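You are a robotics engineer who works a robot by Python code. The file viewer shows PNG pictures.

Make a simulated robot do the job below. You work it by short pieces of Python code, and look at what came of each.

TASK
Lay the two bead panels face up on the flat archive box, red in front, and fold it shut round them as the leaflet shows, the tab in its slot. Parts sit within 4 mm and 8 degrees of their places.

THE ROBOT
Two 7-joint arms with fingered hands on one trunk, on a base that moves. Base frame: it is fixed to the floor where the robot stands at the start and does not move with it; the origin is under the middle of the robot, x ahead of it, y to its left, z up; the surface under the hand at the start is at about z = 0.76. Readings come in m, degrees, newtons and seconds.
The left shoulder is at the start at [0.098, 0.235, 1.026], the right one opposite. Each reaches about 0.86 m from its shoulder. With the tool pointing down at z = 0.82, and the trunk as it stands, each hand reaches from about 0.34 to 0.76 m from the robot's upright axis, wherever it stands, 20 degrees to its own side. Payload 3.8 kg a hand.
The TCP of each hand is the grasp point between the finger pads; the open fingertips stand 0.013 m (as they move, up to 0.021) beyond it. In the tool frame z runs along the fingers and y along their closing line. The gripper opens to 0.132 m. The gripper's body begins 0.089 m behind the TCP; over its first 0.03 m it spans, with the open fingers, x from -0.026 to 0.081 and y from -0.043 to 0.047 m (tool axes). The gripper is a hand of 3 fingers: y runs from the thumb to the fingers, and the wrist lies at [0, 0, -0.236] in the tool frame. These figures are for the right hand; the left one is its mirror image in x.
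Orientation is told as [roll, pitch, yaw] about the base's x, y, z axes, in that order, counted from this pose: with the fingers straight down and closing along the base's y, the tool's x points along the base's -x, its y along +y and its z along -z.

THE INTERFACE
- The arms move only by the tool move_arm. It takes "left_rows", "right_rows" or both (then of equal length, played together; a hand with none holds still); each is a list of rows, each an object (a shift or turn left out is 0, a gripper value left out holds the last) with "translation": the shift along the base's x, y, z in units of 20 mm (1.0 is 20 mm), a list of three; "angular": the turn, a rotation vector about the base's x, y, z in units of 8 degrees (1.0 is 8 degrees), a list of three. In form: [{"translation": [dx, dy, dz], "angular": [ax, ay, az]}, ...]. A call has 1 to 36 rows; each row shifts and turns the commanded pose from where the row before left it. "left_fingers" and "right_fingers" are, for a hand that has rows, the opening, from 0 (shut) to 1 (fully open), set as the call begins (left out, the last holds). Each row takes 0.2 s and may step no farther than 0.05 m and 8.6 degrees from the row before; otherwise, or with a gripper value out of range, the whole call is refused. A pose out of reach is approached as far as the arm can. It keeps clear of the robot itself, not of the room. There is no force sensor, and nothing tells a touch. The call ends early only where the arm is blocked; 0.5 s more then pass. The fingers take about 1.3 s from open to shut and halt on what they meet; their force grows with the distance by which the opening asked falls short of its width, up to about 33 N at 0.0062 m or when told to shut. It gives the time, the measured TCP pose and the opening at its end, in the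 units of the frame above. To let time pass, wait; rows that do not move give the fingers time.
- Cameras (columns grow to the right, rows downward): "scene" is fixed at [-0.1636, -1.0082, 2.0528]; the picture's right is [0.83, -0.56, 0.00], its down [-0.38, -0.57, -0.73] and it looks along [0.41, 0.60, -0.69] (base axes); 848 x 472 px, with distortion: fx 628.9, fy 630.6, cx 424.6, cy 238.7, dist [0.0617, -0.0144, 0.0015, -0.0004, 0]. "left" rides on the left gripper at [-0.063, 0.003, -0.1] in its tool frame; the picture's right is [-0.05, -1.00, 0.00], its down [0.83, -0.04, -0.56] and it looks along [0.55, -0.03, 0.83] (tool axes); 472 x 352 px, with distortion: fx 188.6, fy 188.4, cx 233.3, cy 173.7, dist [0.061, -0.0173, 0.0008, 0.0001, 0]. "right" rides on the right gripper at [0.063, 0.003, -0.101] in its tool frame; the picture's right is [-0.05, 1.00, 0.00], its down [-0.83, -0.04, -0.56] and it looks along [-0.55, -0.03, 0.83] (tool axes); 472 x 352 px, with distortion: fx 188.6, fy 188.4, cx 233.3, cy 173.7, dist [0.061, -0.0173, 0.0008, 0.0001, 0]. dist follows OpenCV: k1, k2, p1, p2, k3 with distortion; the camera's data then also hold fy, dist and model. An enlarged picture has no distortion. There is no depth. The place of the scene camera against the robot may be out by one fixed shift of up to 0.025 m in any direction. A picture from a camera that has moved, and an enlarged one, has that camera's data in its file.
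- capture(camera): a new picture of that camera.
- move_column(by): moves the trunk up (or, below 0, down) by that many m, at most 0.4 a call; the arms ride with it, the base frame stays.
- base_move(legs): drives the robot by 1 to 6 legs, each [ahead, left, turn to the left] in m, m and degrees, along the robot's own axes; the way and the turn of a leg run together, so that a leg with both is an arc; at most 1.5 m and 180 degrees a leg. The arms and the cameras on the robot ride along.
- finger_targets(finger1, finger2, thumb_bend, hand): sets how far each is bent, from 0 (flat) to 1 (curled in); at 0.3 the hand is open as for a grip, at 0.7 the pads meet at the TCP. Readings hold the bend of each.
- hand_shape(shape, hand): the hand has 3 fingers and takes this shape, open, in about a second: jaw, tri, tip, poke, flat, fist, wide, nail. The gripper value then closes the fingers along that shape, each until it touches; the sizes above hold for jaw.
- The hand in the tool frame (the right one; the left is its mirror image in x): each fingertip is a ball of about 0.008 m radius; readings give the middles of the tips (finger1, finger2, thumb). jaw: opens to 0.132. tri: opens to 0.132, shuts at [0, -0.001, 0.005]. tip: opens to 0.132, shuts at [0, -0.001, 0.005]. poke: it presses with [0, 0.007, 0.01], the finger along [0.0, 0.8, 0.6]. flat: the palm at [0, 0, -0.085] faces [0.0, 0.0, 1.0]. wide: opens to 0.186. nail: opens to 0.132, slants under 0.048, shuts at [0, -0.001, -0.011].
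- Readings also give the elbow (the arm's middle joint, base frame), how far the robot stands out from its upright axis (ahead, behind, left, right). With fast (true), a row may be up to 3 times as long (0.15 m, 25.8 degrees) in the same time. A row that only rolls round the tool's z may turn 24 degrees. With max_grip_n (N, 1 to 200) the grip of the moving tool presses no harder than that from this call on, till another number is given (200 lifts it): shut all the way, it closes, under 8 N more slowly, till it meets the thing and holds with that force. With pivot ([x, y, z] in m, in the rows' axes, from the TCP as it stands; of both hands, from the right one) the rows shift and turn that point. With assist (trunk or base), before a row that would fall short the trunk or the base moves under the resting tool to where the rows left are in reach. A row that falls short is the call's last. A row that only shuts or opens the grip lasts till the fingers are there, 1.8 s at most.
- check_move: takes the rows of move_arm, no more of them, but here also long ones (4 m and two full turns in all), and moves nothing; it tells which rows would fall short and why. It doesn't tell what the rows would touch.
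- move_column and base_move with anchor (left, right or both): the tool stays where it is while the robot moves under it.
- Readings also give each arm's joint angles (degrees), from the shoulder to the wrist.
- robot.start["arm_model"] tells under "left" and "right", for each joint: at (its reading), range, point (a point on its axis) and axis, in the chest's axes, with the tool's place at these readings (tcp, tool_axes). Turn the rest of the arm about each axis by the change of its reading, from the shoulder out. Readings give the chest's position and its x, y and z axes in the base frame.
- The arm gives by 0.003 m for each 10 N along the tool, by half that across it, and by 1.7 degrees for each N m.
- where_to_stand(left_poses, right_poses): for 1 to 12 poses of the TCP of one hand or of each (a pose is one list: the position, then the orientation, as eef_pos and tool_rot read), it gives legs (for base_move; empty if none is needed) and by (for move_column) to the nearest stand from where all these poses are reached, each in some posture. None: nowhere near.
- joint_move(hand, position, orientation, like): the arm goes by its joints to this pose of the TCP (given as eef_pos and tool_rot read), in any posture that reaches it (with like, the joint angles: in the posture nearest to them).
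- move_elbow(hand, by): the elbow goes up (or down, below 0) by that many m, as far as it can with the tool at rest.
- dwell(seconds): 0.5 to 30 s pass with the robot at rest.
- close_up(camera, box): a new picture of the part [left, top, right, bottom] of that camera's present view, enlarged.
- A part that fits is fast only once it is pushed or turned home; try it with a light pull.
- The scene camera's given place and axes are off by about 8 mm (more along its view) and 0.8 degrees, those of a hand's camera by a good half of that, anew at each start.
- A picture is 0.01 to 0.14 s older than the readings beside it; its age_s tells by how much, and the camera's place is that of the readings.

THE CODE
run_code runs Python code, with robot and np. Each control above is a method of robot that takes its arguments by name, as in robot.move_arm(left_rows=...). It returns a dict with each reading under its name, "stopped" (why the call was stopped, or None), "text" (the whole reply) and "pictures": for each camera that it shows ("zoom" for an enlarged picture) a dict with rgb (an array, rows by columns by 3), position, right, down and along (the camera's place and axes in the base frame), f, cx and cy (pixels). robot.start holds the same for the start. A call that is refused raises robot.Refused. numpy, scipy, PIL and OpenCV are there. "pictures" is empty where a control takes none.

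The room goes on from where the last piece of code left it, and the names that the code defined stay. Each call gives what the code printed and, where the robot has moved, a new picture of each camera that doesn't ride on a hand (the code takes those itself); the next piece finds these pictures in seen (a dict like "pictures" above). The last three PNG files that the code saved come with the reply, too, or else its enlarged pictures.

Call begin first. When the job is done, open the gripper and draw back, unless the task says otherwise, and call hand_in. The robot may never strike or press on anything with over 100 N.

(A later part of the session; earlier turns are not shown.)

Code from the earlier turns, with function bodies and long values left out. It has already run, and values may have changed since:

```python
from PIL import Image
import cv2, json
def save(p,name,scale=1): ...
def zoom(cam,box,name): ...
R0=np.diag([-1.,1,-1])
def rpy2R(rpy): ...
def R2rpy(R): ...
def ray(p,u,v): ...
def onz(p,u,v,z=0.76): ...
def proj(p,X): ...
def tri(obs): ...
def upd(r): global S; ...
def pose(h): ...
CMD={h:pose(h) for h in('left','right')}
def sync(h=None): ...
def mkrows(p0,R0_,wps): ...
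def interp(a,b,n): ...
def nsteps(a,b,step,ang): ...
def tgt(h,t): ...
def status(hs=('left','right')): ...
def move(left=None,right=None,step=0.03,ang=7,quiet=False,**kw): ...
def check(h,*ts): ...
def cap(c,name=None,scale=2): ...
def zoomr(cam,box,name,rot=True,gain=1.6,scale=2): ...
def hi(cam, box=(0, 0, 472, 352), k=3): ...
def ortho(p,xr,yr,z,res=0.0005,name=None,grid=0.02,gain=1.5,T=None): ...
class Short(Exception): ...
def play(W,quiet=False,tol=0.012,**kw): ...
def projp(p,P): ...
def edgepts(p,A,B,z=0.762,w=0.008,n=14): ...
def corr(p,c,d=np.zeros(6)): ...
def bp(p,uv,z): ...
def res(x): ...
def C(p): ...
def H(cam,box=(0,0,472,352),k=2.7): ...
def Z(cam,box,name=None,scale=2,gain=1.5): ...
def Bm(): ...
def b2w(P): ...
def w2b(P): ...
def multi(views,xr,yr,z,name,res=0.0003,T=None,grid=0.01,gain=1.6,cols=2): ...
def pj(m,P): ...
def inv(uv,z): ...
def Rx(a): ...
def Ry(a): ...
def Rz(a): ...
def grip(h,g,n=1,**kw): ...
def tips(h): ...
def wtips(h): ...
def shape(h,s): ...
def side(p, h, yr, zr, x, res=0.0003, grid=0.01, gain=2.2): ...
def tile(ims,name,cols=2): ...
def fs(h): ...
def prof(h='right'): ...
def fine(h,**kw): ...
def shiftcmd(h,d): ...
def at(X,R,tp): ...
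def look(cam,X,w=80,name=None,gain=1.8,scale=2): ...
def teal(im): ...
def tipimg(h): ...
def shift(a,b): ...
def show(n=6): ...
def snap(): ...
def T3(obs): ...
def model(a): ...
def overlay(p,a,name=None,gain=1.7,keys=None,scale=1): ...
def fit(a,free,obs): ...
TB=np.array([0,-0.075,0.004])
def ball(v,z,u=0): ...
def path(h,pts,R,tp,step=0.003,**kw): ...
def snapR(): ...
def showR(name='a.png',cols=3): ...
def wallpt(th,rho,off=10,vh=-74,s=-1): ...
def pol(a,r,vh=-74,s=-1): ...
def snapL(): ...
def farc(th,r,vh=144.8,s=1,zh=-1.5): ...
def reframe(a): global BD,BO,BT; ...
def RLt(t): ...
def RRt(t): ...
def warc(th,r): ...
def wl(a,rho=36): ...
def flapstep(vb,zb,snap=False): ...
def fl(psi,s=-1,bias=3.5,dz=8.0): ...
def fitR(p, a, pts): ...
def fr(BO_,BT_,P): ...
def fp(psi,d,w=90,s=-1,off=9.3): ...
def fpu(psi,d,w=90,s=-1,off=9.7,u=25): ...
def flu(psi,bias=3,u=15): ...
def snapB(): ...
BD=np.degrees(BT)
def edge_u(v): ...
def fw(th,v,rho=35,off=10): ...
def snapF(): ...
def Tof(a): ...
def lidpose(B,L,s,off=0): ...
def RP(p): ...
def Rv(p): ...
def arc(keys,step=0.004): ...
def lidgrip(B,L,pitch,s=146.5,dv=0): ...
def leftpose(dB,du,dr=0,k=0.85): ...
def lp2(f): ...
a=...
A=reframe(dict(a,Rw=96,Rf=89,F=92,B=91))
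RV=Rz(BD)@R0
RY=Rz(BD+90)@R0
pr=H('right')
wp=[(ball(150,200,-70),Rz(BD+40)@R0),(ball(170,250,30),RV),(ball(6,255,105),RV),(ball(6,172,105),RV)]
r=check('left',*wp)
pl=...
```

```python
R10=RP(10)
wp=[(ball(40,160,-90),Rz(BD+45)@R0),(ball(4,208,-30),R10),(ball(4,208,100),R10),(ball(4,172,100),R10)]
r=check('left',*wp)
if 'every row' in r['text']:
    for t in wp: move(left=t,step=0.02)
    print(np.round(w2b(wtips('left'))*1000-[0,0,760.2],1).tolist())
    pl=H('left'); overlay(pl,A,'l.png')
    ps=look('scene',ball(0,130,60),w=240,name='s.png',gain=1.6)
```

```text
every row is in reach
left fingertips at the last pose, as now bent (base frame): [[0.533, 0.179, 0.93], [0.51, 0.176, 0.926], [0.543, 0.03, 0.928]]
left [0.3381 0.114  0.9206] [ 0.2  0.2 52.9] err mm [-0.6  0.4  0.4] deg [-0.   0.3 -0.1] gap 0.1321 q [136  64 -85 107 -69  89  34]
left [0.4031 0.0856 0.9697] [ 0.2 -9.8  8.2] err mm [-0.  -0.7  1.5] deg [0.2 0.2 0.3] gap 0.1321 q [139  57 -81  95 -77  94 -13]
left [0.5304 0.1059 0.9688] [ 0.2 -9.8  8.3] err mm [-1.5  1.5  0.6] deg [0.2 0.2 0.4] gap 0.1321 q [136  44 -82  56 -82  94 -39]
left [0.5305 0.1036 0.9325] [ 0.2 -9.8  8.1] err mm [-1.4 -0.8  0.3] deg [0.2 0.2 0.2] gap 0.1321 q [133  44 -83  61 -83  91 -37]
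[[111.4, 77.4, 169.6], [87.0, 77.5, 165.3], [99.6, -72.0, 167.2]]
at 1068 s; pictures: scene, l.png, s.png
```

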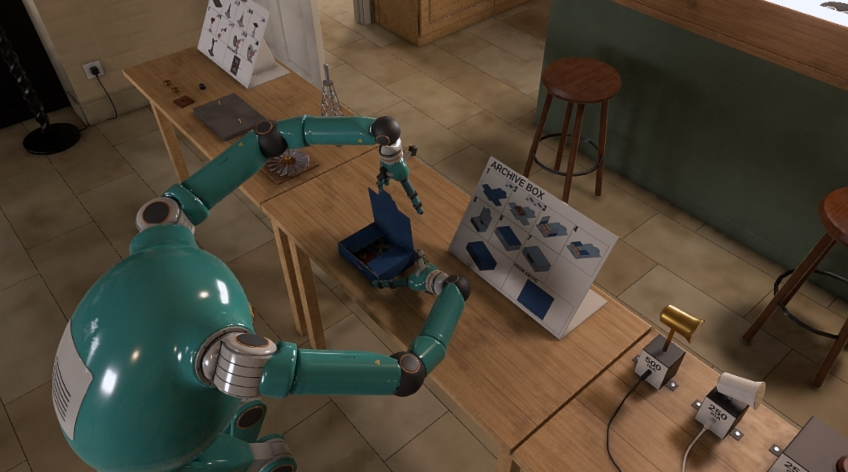

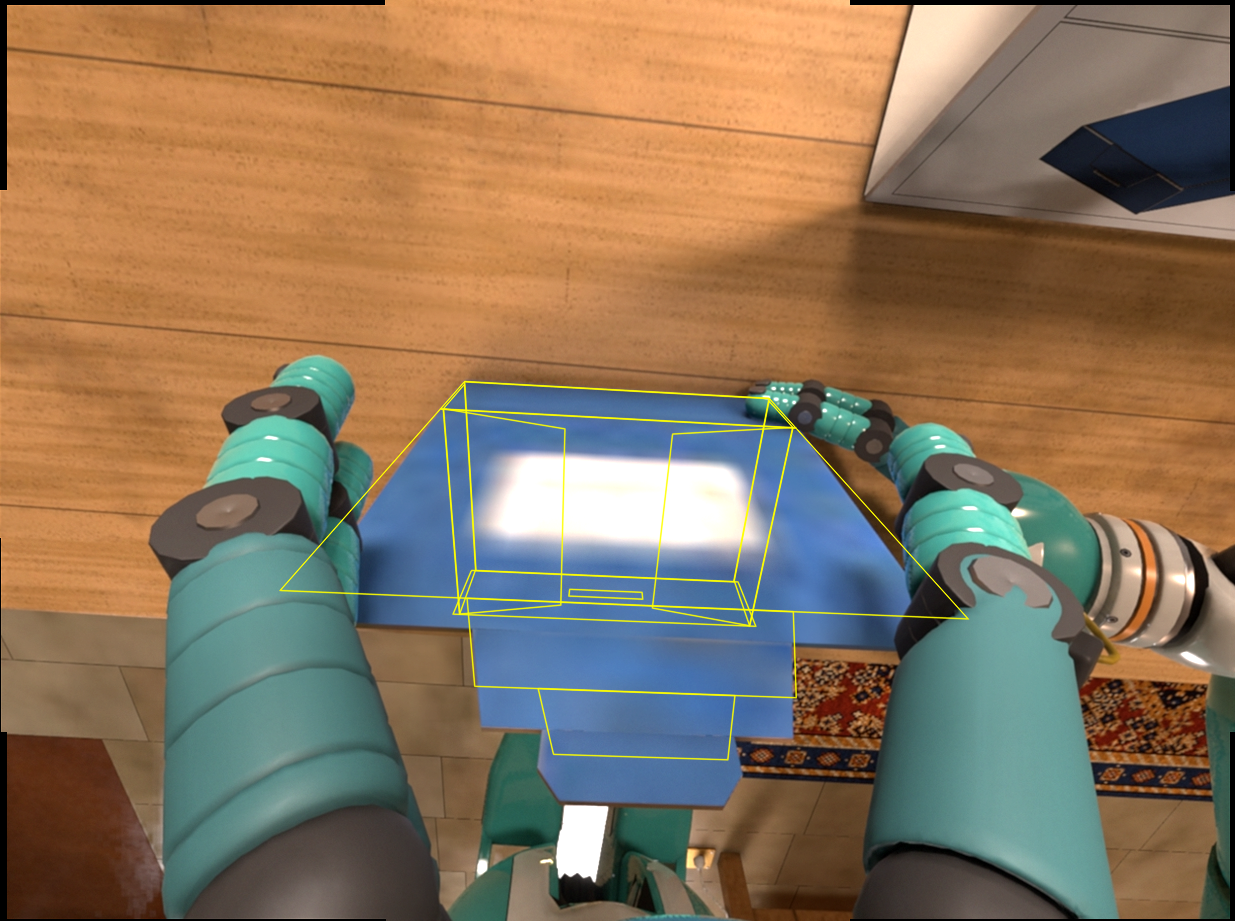

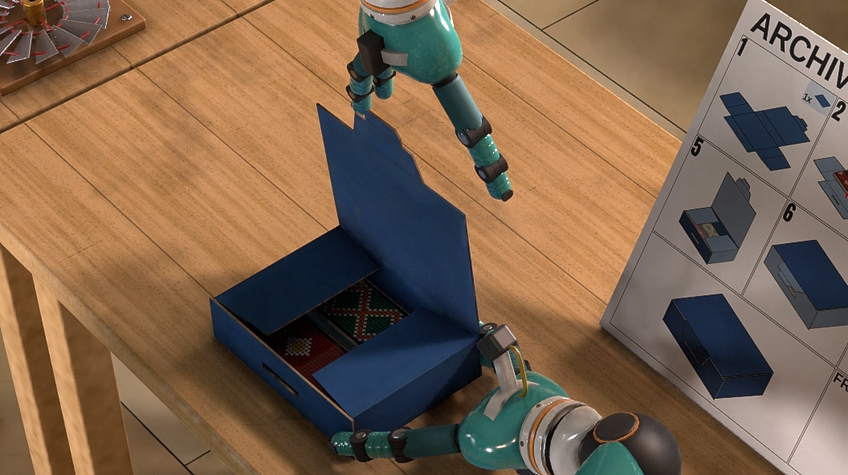

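```python
NF=np.array([0.012,0.074,0.005])
def lidpush(L,s=118,off=-9.3,B=91,du=-1.5):
    u,z=lidpose(B,L,s,off); return at(ball(77,z,u+du),RP(10*(1-min(L,80)/80)),NF)
w=[];a_=CMD['left']
for L in range(0,76,5):
    b=lidpush(L); w+=interp(a_,b,nsteps(a_,b,0.006,3)); a_=b
play({'left':w})
pr=H('right'); overlay(pr,dict(A,lid=75),'r.png')
pl=H('left'); overlay(pl,dict(A,lid=75),'l.png')
ps=look('scene',ball(0,70,0),w=200,name='s.png',gain=1.6)
```

```text
left [0.3964 0.0856 0.8502] [ 0.4 -0.6  8.1] err mm [0.2 1.3 1.3] deg [0.4 0.1 0.1] gap 0.1321 q [128  54 -85  95 -78  85 -14]
at 1075 s; pictures: scene, r.png, l.png, s.png
```

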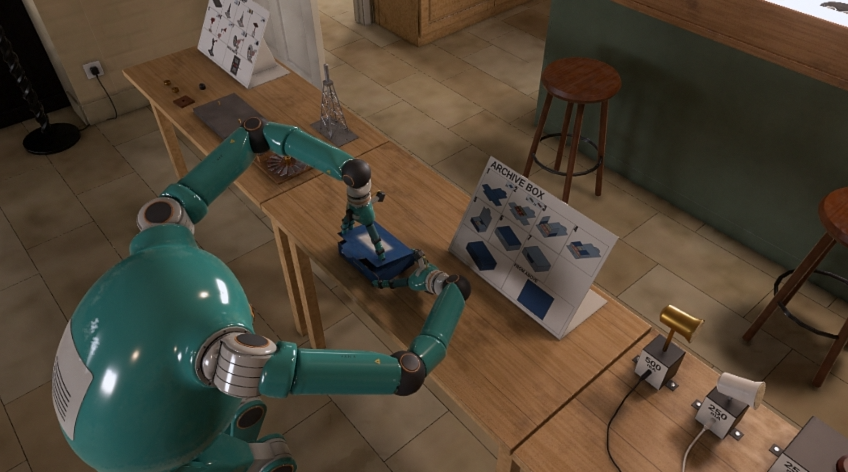

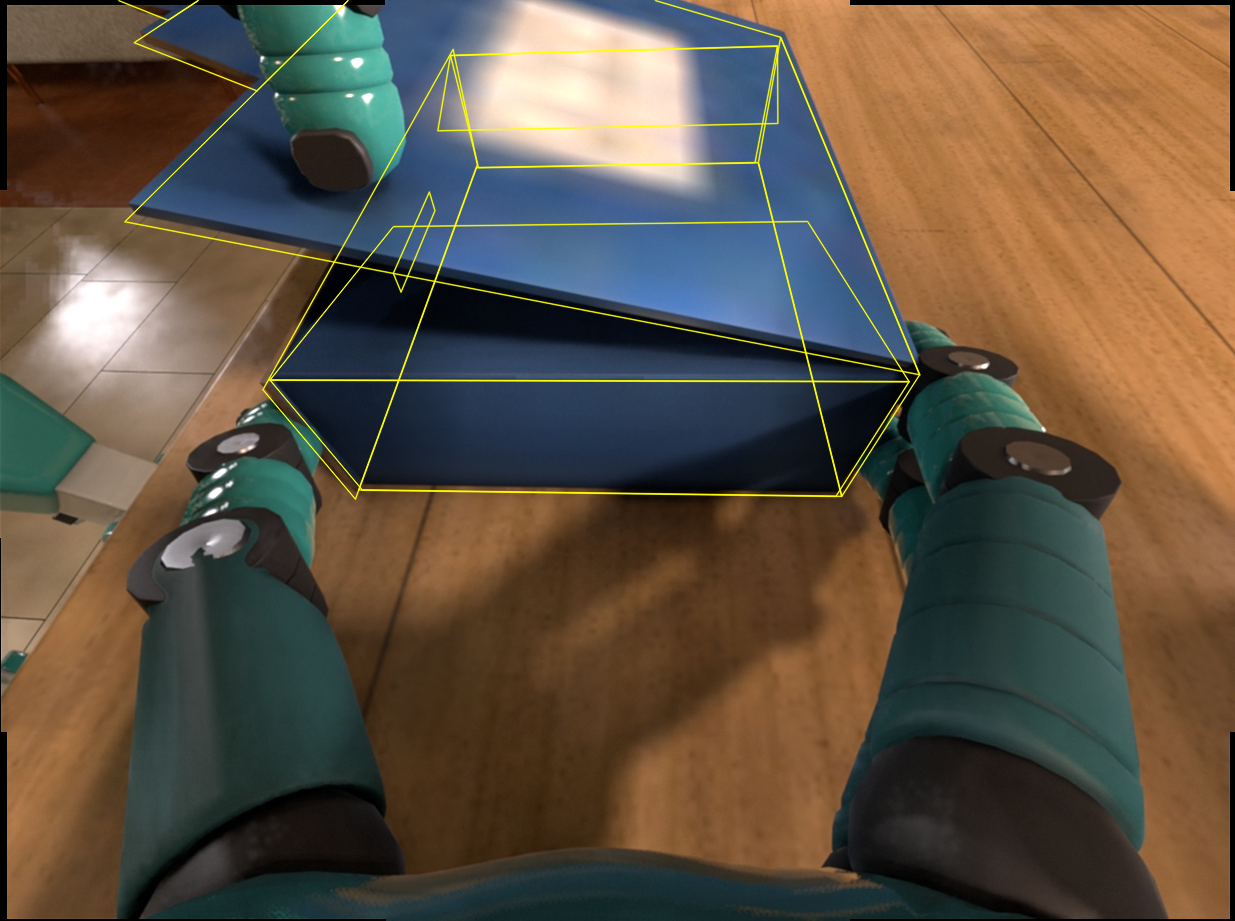

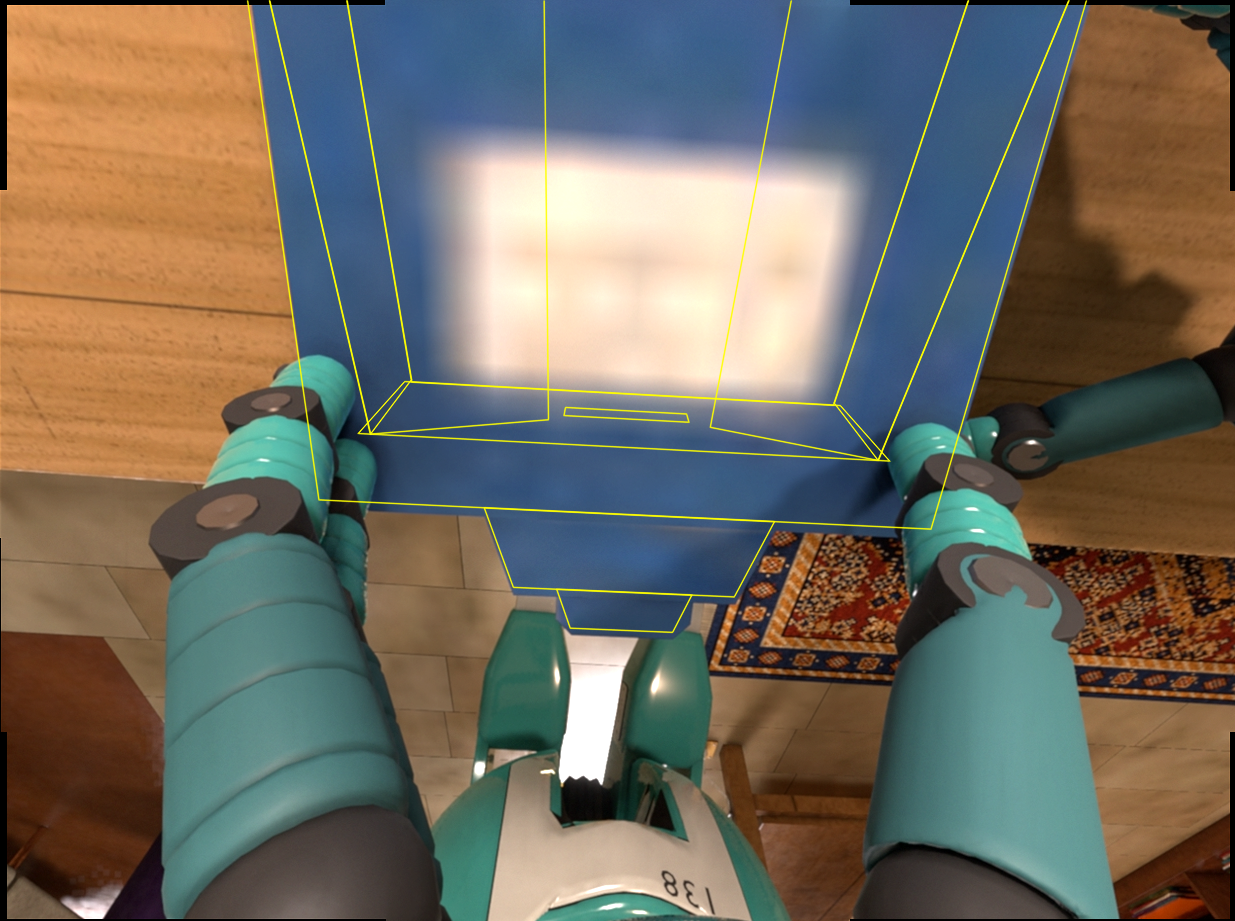

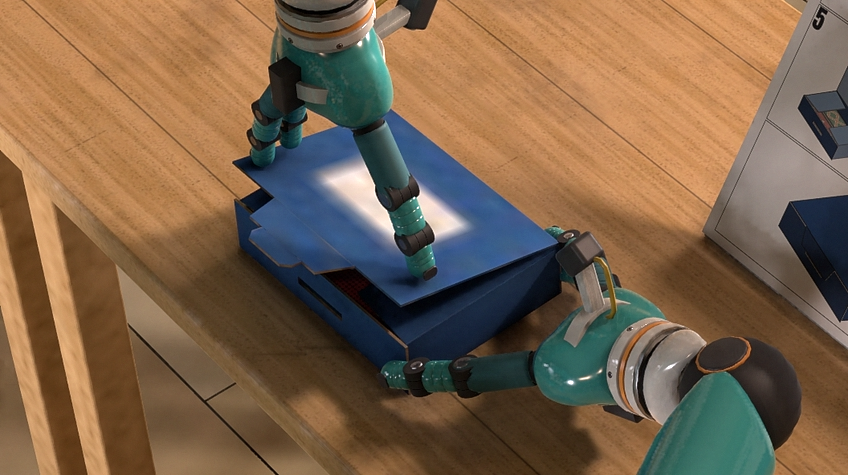

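```python
w=[];a_=CMD['left']
for L in (80,85,88,89.3):
    b=lidpush(L); w+=interp(a_,b,nsteps(a_,b,0.003,3)); a_=b
play({'left':w})
print(np.round(w2b(wtips('left'))*1000-[0,0,760.2],1).tolist())
pr=H('right'); overlay(pr,dict(A,lid=89),'r.png',keys=['lid','lip','tab'])
ps=look('scene',ball(0,40,-40),w=130,name='s.png',gain=1.6)
```

```text
left [0.391  0.0834 0.8207] [0.4 0.1 8.2] err mm [ 0.5 -0.1  0.8] deg [0.4 0.2 0.2] gap 0.1319 q [125  54 -86  96 -80  83 -13]
[[-30.3, 76.8, 55.9], [-54.7, 76.4, 55.8], [-41.7, -73.3, 56.1]]
at 1078 s; pictures: scene, r.png, s.png
```

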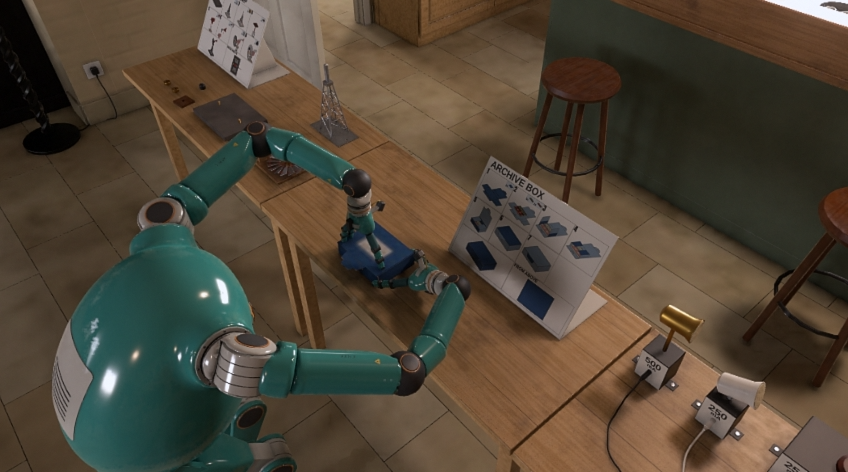

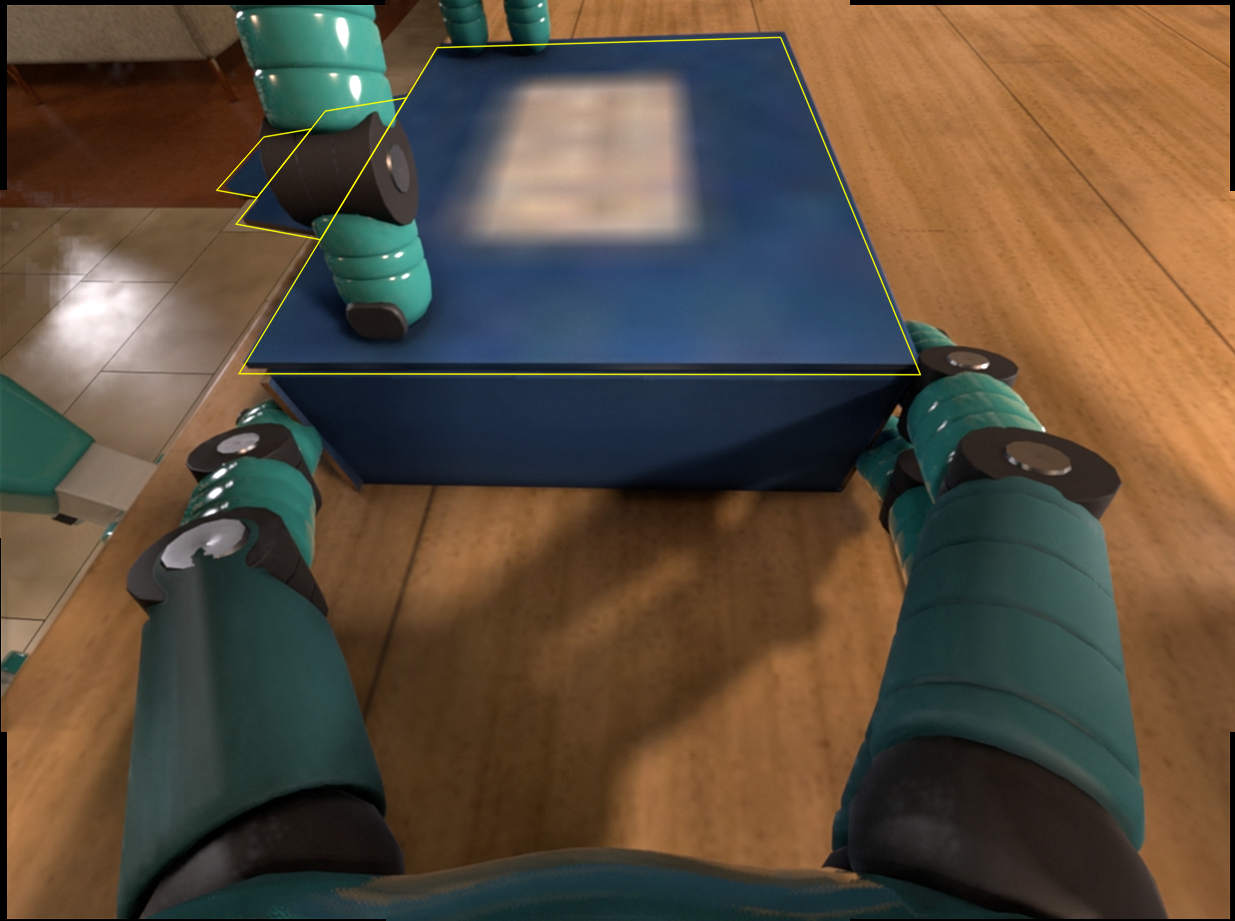

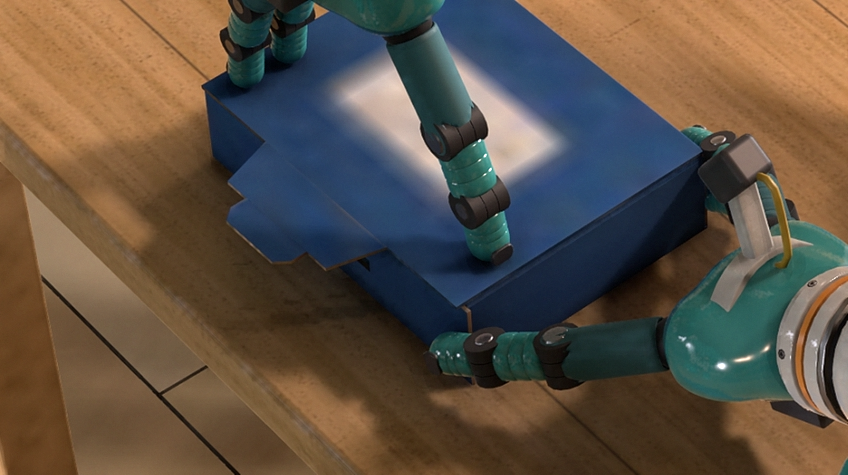

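```python
move(left=lidpush(89.9),step=0.001)
upd(robot.dwell(seconds=20))
w=[];a_=CMD['left']
for L in (85,80,75,70,65,60):
    b=lidpush(L); w+=interp(a_,b,nsteps(a_,b,0.005,3)); a_=b
play({'left':w})
move(left=(ball(10,160,-50),RP(10)))
pr=H('right'); overlay(pr,dict(A,lid=73),'r.png',keys=['lid','lip','tab'])
pl=H('left'); overlay(pl,dict(A,lid=73),'l.png',keys=['lid','lip','tab'])
ps=look('scene',ball(0,40,-40),w=130,name='s.png',gain=1.6)
```

```text
left [0.391  0.0833 0.8206] [0.3 0.  8.2] err mm [ 0.5 -0.2  2. ] deg [0.3 0.  0.2] gap 0.1319 q [125  54 -86  96 -80  83 -13]
left [0.4086 0.0857 0.8788] [ 0.1 -2.6  8. ] err mm [-0.9 -0.5  1.7] deg [ 0.1 -0.1  0. ] gap 0.1314 q [130  54 -84  92 -78  88 -16]
left [0.3811 0.0878 0.9204] [  0.2 -10.    8. ] err mm [-1.4 -1.7  0.2] deg [0.2 0.  0.1] gap 0.1314 q [134  59 -82 104 -80  89  -7]
at 1103 s; pictures: scene, r.png, l.png, s.png
```

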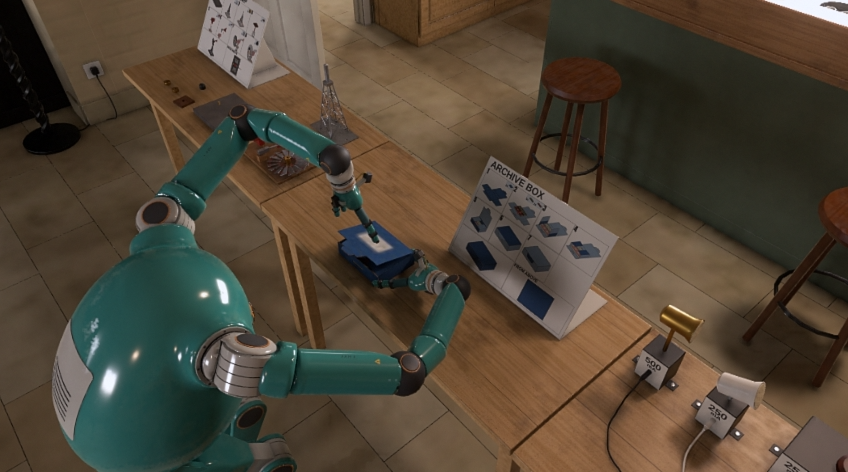

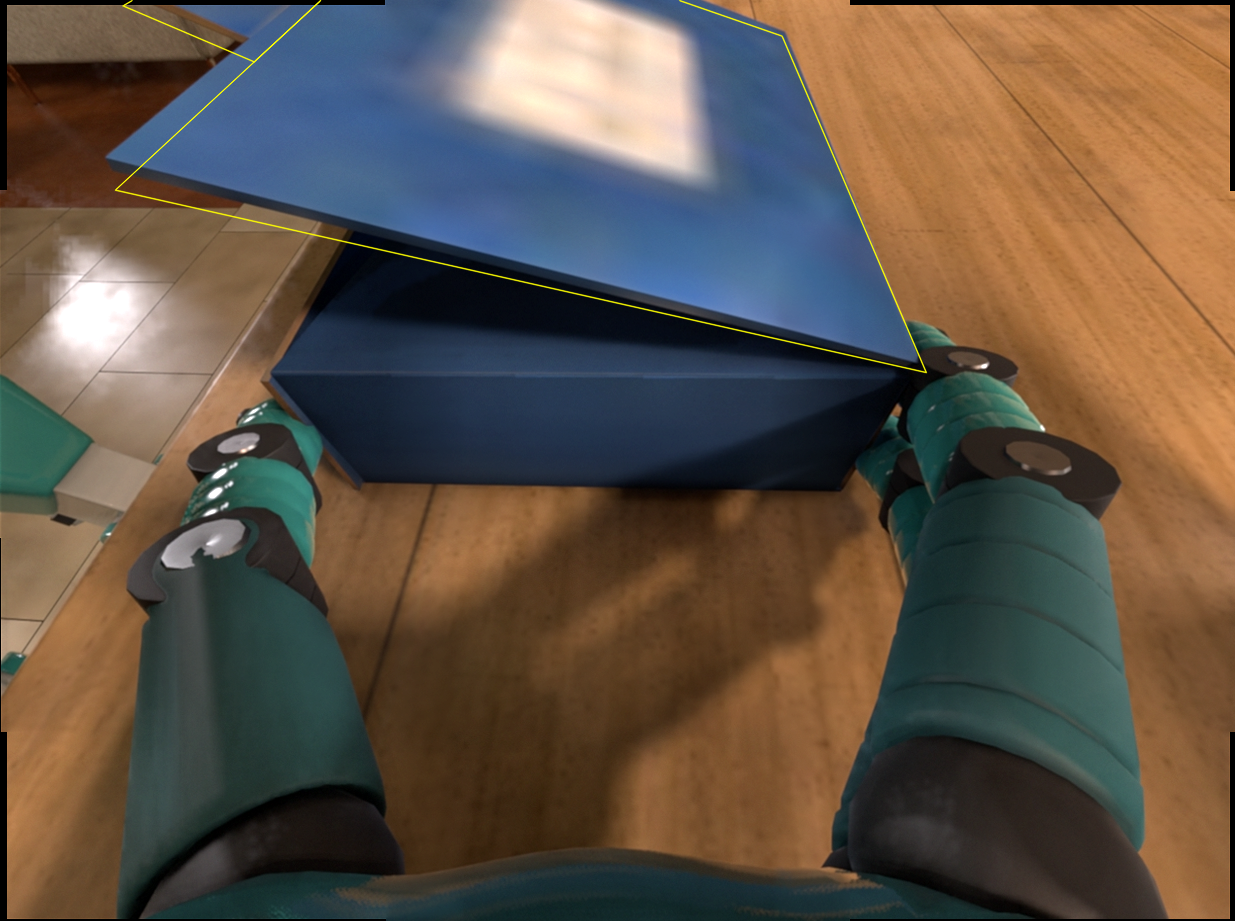

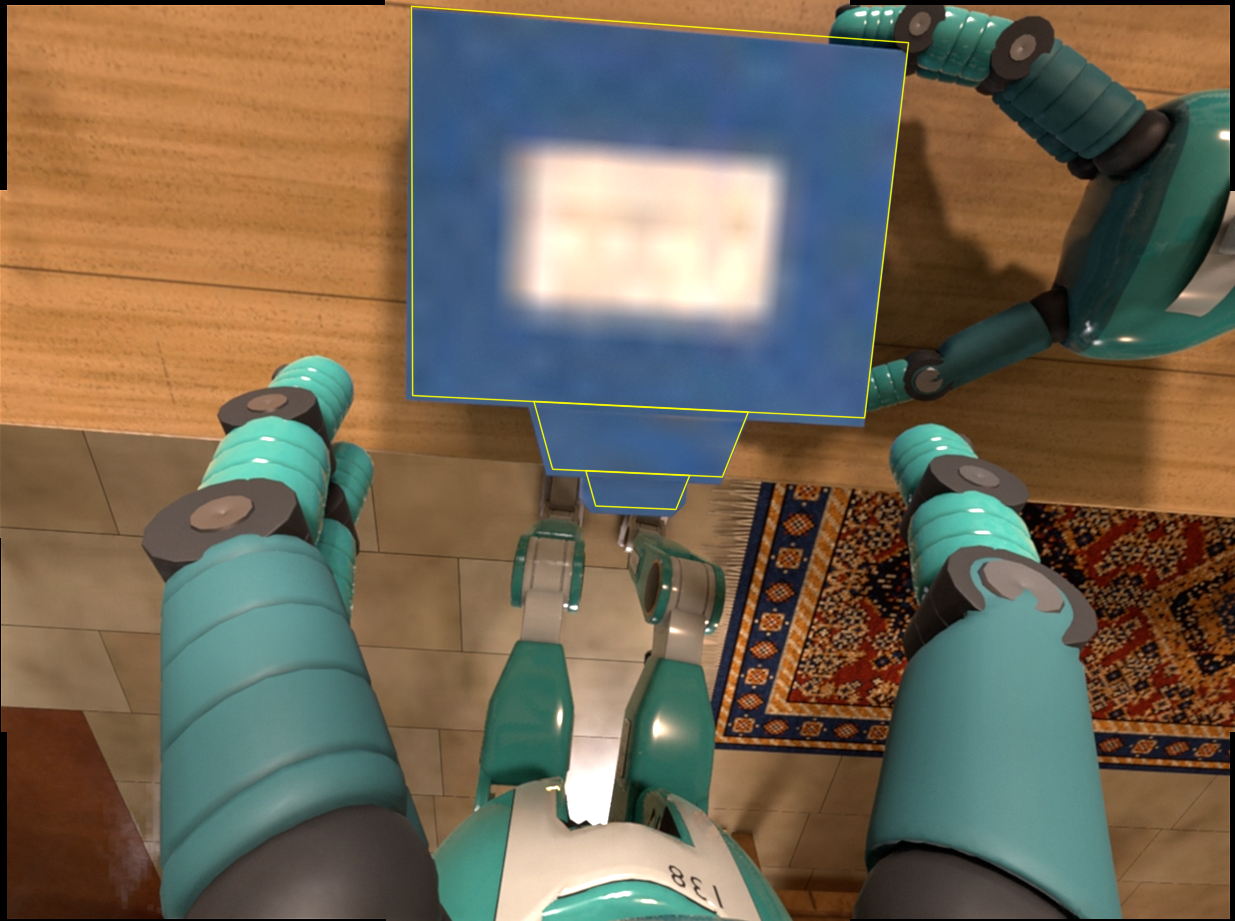

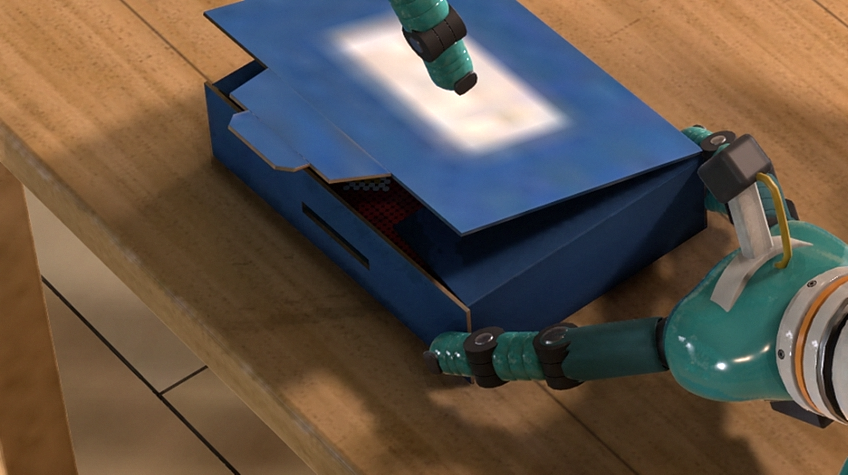

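```python
a=fit(dict(A,lid=72,lip=0,tab=0),['du','dv','yaw','lid','lip'],[(pl,'lid',2,(407,399)),(pl,'lid',3,(864,426)),(pl,'lid',0,(907,50)),(pl,'lid',1,(410,15)),(pl,'lip',2,(547,475)),(pl,'lip',3,(722,483))] if False else
  [(pl,'lid',3,(407,399)),(pl,'lid',2,(864,426)),(pl,'lid',1,(907,50)),(pl,'lid',0,(410,15)),(pl,'lip',3,(547,475)),(pl,'lip',2,(722,483))])
print(np.round(model(a)['tab']*1000-[0,0,760.2],1))
AL=dict(a)
def Rfork(p,psi=15,t=95): return Rz(BD+psi)@Ry(-p)@Rx(-t)@R0
def fork(u,z,p,v=14,psi=15): return at(ball(v,z,u),Rfork(p,psi),NF)
def fk(t): 
    return np.round([w2b(t[0]+t[1]@np.array(x))*1000-[0,0,760.2] for x in ([0.012,0.074,0.005],[-0.012,0.074,0.005],[0,-0.075,0.004],[-0.081,0.003,-0.1],[0,0,-0.236])],1)
print(fk(fork(-135,115,-80)))
wp=[(ball(120,200,-70),RLt(45)),fork(-140,150,-20,v=90),fork(-140,135,-80,v=60),fork(-135,118,-80)]
r=check('left',*wp)
```

```text
{'du': -2.3, 'dv': 0.6, 'yaw': -0.2, 'Rw': 90.7, 'Rf': 92, 'Lw': 90.9, 'Lf': 91.1, 'F': 92, 'B': 91, 'lid': 71.7, 'lip': -2.7, 'tab': 0} res [ 0  1  0 -2 -2  1  0 -2  1  1  0  1]
[[ -89.4   21.4   94.6]
 [ -89.6  -19.6   94.6]
 [-102.7  -15.    99.4]
 [-102.6   17.    99.4]]
[[-135.    14.   115. ]
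 [-131.    15.1   91.4]
 [   4.5   65.9  128.9]
 [ -89.5  140.9   34.1]
 [-146.7  266.1  112.3]]
every row is in reach
left fingertips at the last pose, as now bent (base frame): [[0.301, 0.083, 0.856], [0.298, 0.082, 0.88], [0.429, 0.152, 0.894]]
at 1103 s; pictures: scene
```

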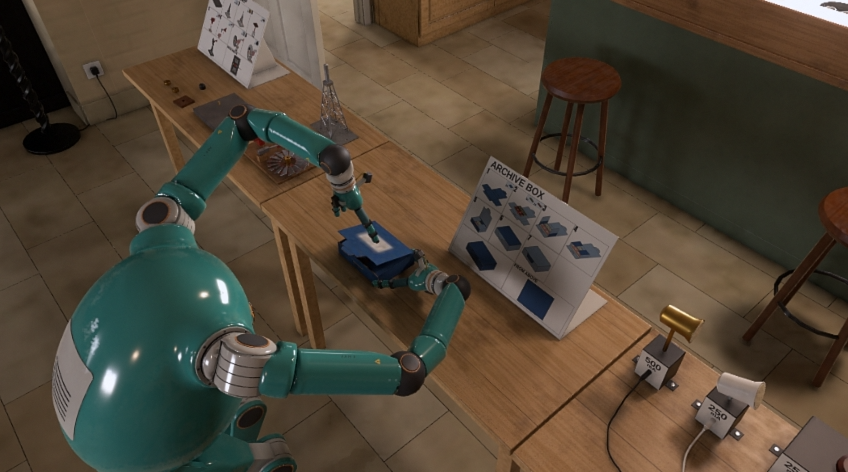

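```python
for t in wp: move(left=t,step=0.02)
print(np.round(w2b(wtips('left'))*1000-[0,0,760.2],1).tolist())
pl=H('left'); overlay(pl,AL,'l.png',keys=['lid','lip','tab','F','slot'])
ps=look('scene',ball(0,80,-100),w=90,name='s.png',gain=1.7)
```

```text
left [0.3477 0.1951 0.9623] [-45.2  -0.1   7.9] err mm [ 0.3 -0.5  2.1] deg [-0.2 -0.1 -0.1] gap 0.1314 q [109  99 -67 111 -42  61 -51]
left [0.3111 0.1811 0.9776] [-94.8  20.1  22.7] err mm [-0.2  0.2  2.6] deg [ 0.1  0.2 -0.3] gap 0.1314 q [  90  113  -84  132   50   41 -128]
left [0.3508 0.165  0.8967] [-95.6  80.1  22.1] err mm [ 0.5 -1.   0.6] deg [-0.1  0.1 -0.3] gap 0.1314 q [ 94 101 -96 125  58  38 -83]
left [0.361  0.122  0.8805] [-95.6  80.   22.1] err mm [-0.7  0.8  1.4] deg [-0.1 -0.  -0.3] gap 0.1314 q [ 92  92 -92 125  68  34 -94]
[[-131.5, 16.2, 95.4], [-135.3, 15.2, 119.5], [3.9, 66.2, 133.3]]
at 1111 s; pictures: scene, l.png, s.png
```

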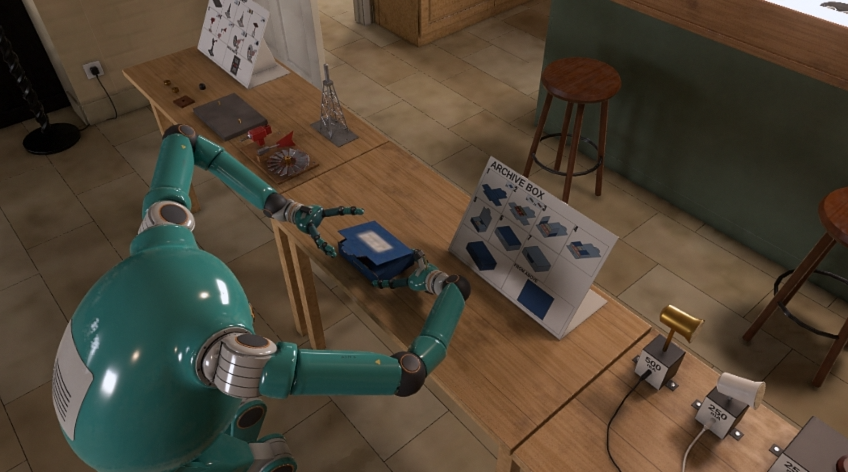

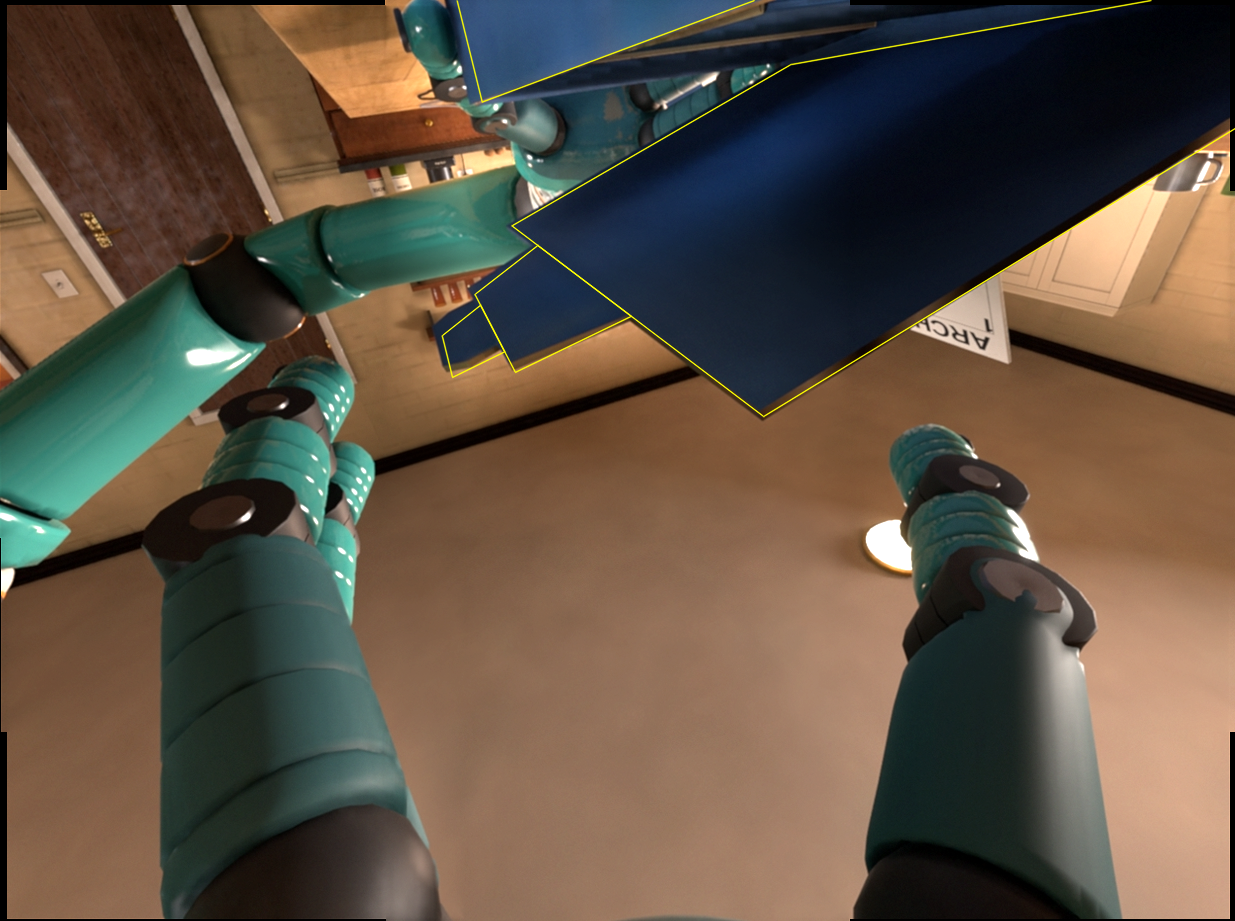

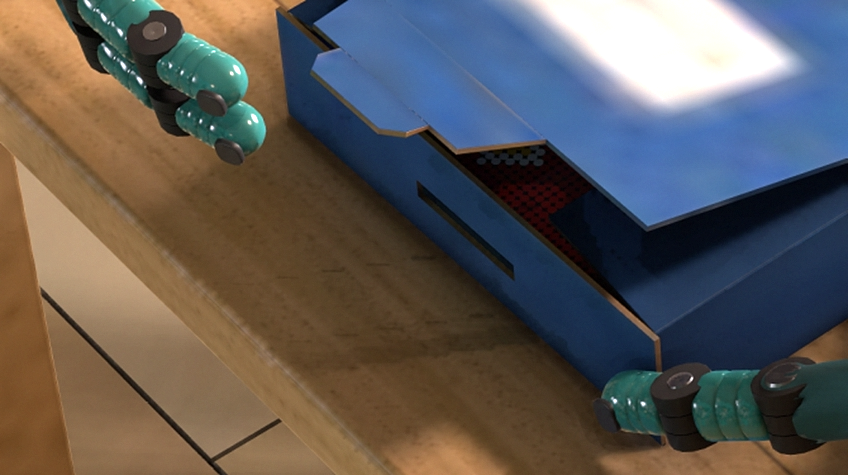

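```python
AL.update(lip=0,tab=0)
def chain(al,lam,tau,du=-2.3):
    dr=lambda t:np.array([np.cos(np.radians(t)),np.sin(np.radians(t))]); nn=lambda t:np.array([-np.sin(np.radians(t)),np.cos(np.radians(t))])
    K=np.array([65.5+du,0])+46*dr(91); t1=180-al; Hh=K+133.5*dr(t1); t2=t1+lam; T=Hh+26*dr(t2); t3=t2+tau
    return dict(K=K,H=Hh,T=T,E=T+14*dr(t3),e1=dr(t1),n1=nn(t1),e2=dr(t2),n2=nn(t2),e3=dr(t3),n3=nn(t3))
def tabfork(al,lam,tau,d=10.5,gap=0.0,r=8.9):
    c=chain(al,lam,tau); P=c['T']+d*c['e3']-r*c['n3']
    q=c['T']+(r+gap)*c['n2']-P; b=q@c['e2']; a_=b+np.sqrt(max(b*b-q@q+23.8**2,0)); Q=c['T']+(r+gap)*c['n2']-a_*c['e2']
    return P,Q,np.degrees(np.arctan2(Q[1]-P[1],Q[0]-P[0])),a_
for k in ((17.3,0,0),(17.3,10,15),(17.3,14,30),(17.3,14,60),(19,12,90),(24,8,115)):
    P,Q,p,a_=tabfork(*k); print(k,np.round(P,1),np.round(Q,1),round(p,1),round(a_,1),np.round(chain(*k)['T'],1))
im=overlay(pl,AL,keys=['lid','lip','tab'])
for X in wtips('left'):
    uv=proj(pl,X)[0]; d=(X-pl['position'])@pl['along']; cv2.circle(im,tuple(np.round(uv).astype(int)),int(0.008/d*pl['f']),(255,0,255),1)
Image.fromarray(im[250:600,200:650]).resize((1350,1050)).save('l.png')
```

```text
(17.3, 0, 0) [-97.3 105. ] [-87.5  83.4] -65.7 5.3 [-89.9  93.4]
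(17.3, 10, 15) [-102.5   96.4] [-85.8  79.4] -45.7 6.2 [-90.9  89. ]
(17.3, 14, 30) [-104.4   90.4] [-84.2  77.9] -31.8 7.4 [-91.   87.2]
(17.3, 14, 60) [-104.2   83.3] [-81.1  77.7] -13.6 10.5 [-91.   87.2]
(19, 12, 90) [-99.7  83.3] [-76.  82.] -3.1 14.8 [-89.6  92.6]
(24, 8, 115) [-91.7  95.7] [-68.   93.5] -5.4 19.8 [-84.6 107.5]
at 1111 s; pictures: l.png
```

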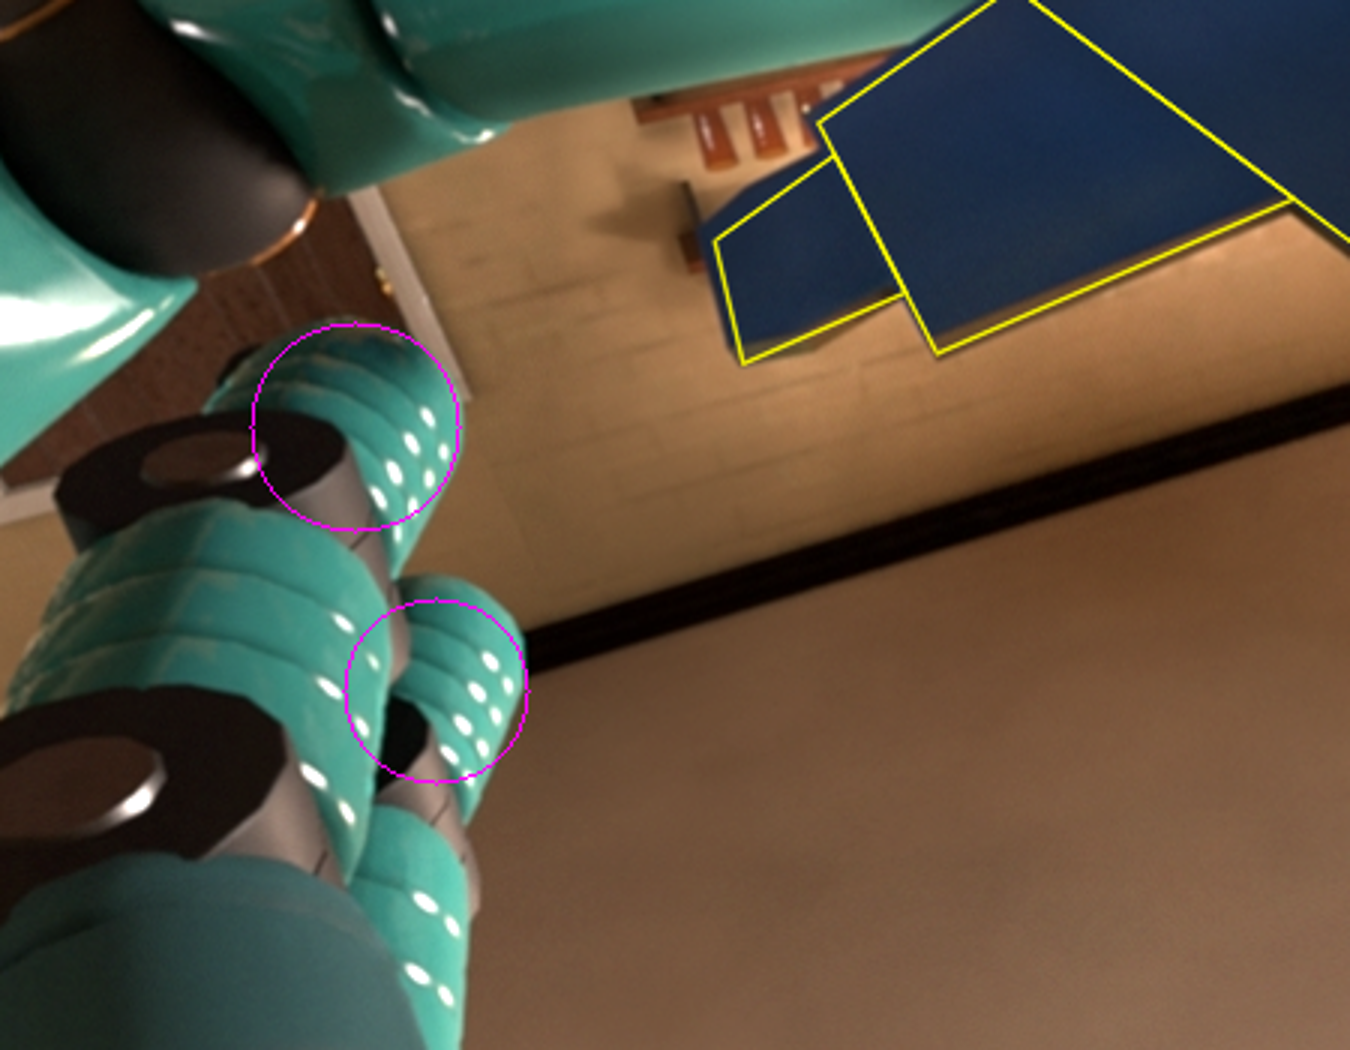

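```python
OFF=np.array([0.3,-1.3])
def forkP(P,p,v=13.5): return fork(P[0]+OFF[0],P[1]+OFF[1],p,v)
def forkM(M,p,v=13.5): return forkP(np.array(M)-11.9*np.array([np.cos(np.radians(p)),np.sin(np.radians(p))]),p,v)
def go(ts,step=0.002,ang=2.5,**kw):
    w=[];a_=CMD['left']
    for b in ts: w+=interp(a_,b,nsteps(a_,b,step,ang)); a_=b
    return play({'left':w},**kw)
def tipsL(): return np.round(w2b(wtips('left'))*1000-[0,0,760.2],1).tolist()
P,Q,p,_=tabfork(17.3,0,0); M=(P+Q)/2; e=chain(17.3,0,0)['e2']
go([forkM(M+30*e,-88)],0.006)
go([forkM(M+2*e,-88),forkM(M,-72)],0.003)
print(tipsL())
pl=H('left'); overlay(pl,AL,'l.png',keys=['lid','lip','tab'])
ps=look('scene',ball(0,85,-90),w=60,name='s.png',gain=1.7)
```

```text
left [0.375  0.1227 0.8641] [-93.   88.2  24.7] err mm [ 0.1  0.3 -0.4] deg [-0.   0.2 -0.3] gap 0.1314 q [ 92  90 -94 121  66  34 -84]
left [0.3991 0.1259 0.8769] [-94.7  72.3  22.8] err mm [-0.7  0.1  1.3] deg [-0.   0.3 -0.5] gap 0.1314 q [ 93  88 -91 116  62  35 -93]
[[-89.5, 16.1, 82.6], [-96.3, 14.2, 106.0], [39.9, 63.9, 139.4]]
at 1116 s; pictures: scene, l.png, s.png
```

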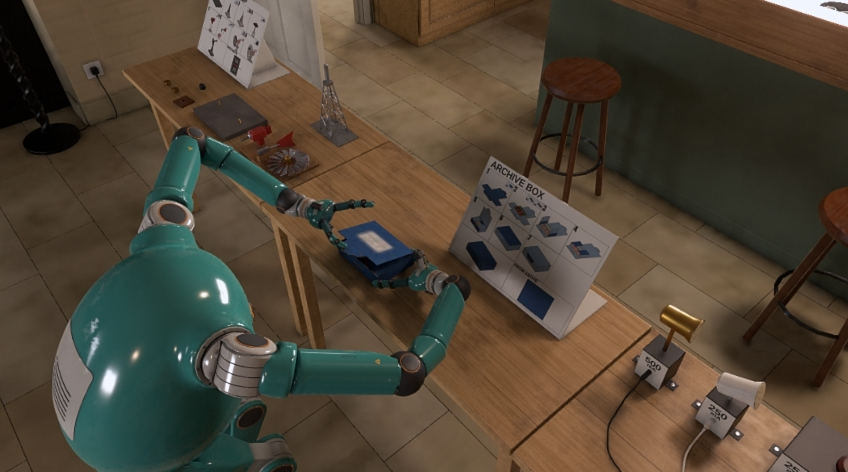

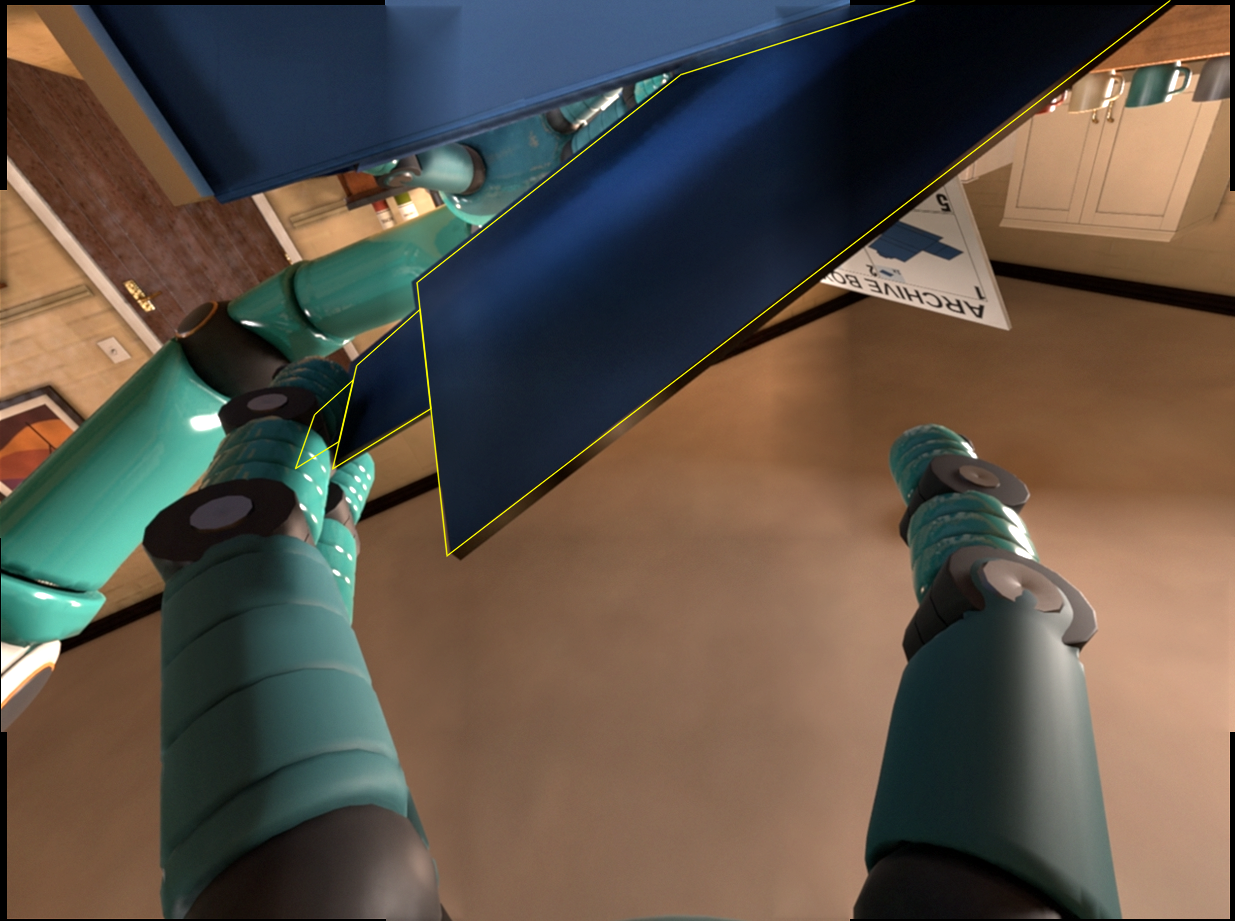

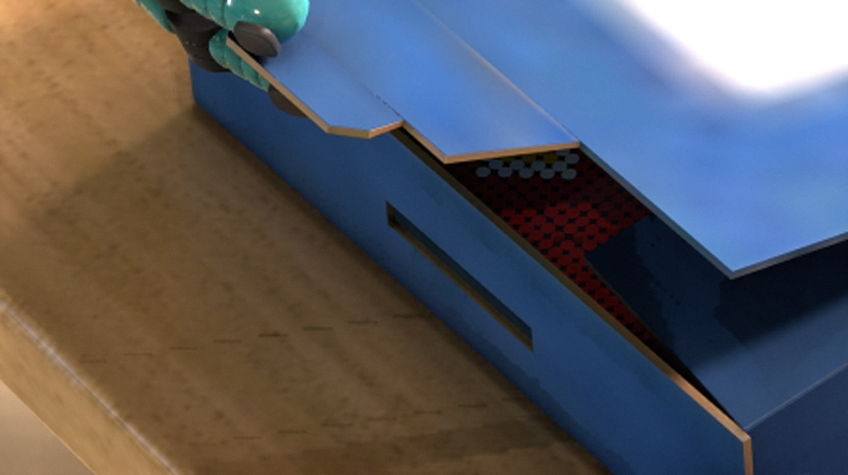

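```python
def tf(al,lam,tau,d,gap=0.0):
    P,Q,p,_=tabfork(al,lam,tau,d,gap); return forkP(P,p)
go([tf(17.3,0,0,8.5),tf(17.3,5,8,8.5),tf(17.3,10,16,8.7),tf(17.3,13,30,9.2),tf(17.3,14,45,9.8)],0.0012,2)
print(tipsL())
pl=H('left'); overlay(pl,dict(AL,lip=14,tab=45),'l.png',keys=['lid','lip','tab'])
ps=look('scene',ball(0,85,-90),w=60,name='s.png',gain=1.7)
```

```text
left [0.3604 0.1107 0.9104] [-94.9  23.9  22.6] err mm [-0.9 -1.   1.8] deg [-0.   0.3 -0.4] gap 0.1319 q [  86   92  -82  124   62   33 -142]
[[-84.9, 18.5, 77.7], [-104.7, 11.9, 88.7], [-40.2, 43.9, 218.6]]
at 1126 s; pictures: scene, l.png, s.png
```

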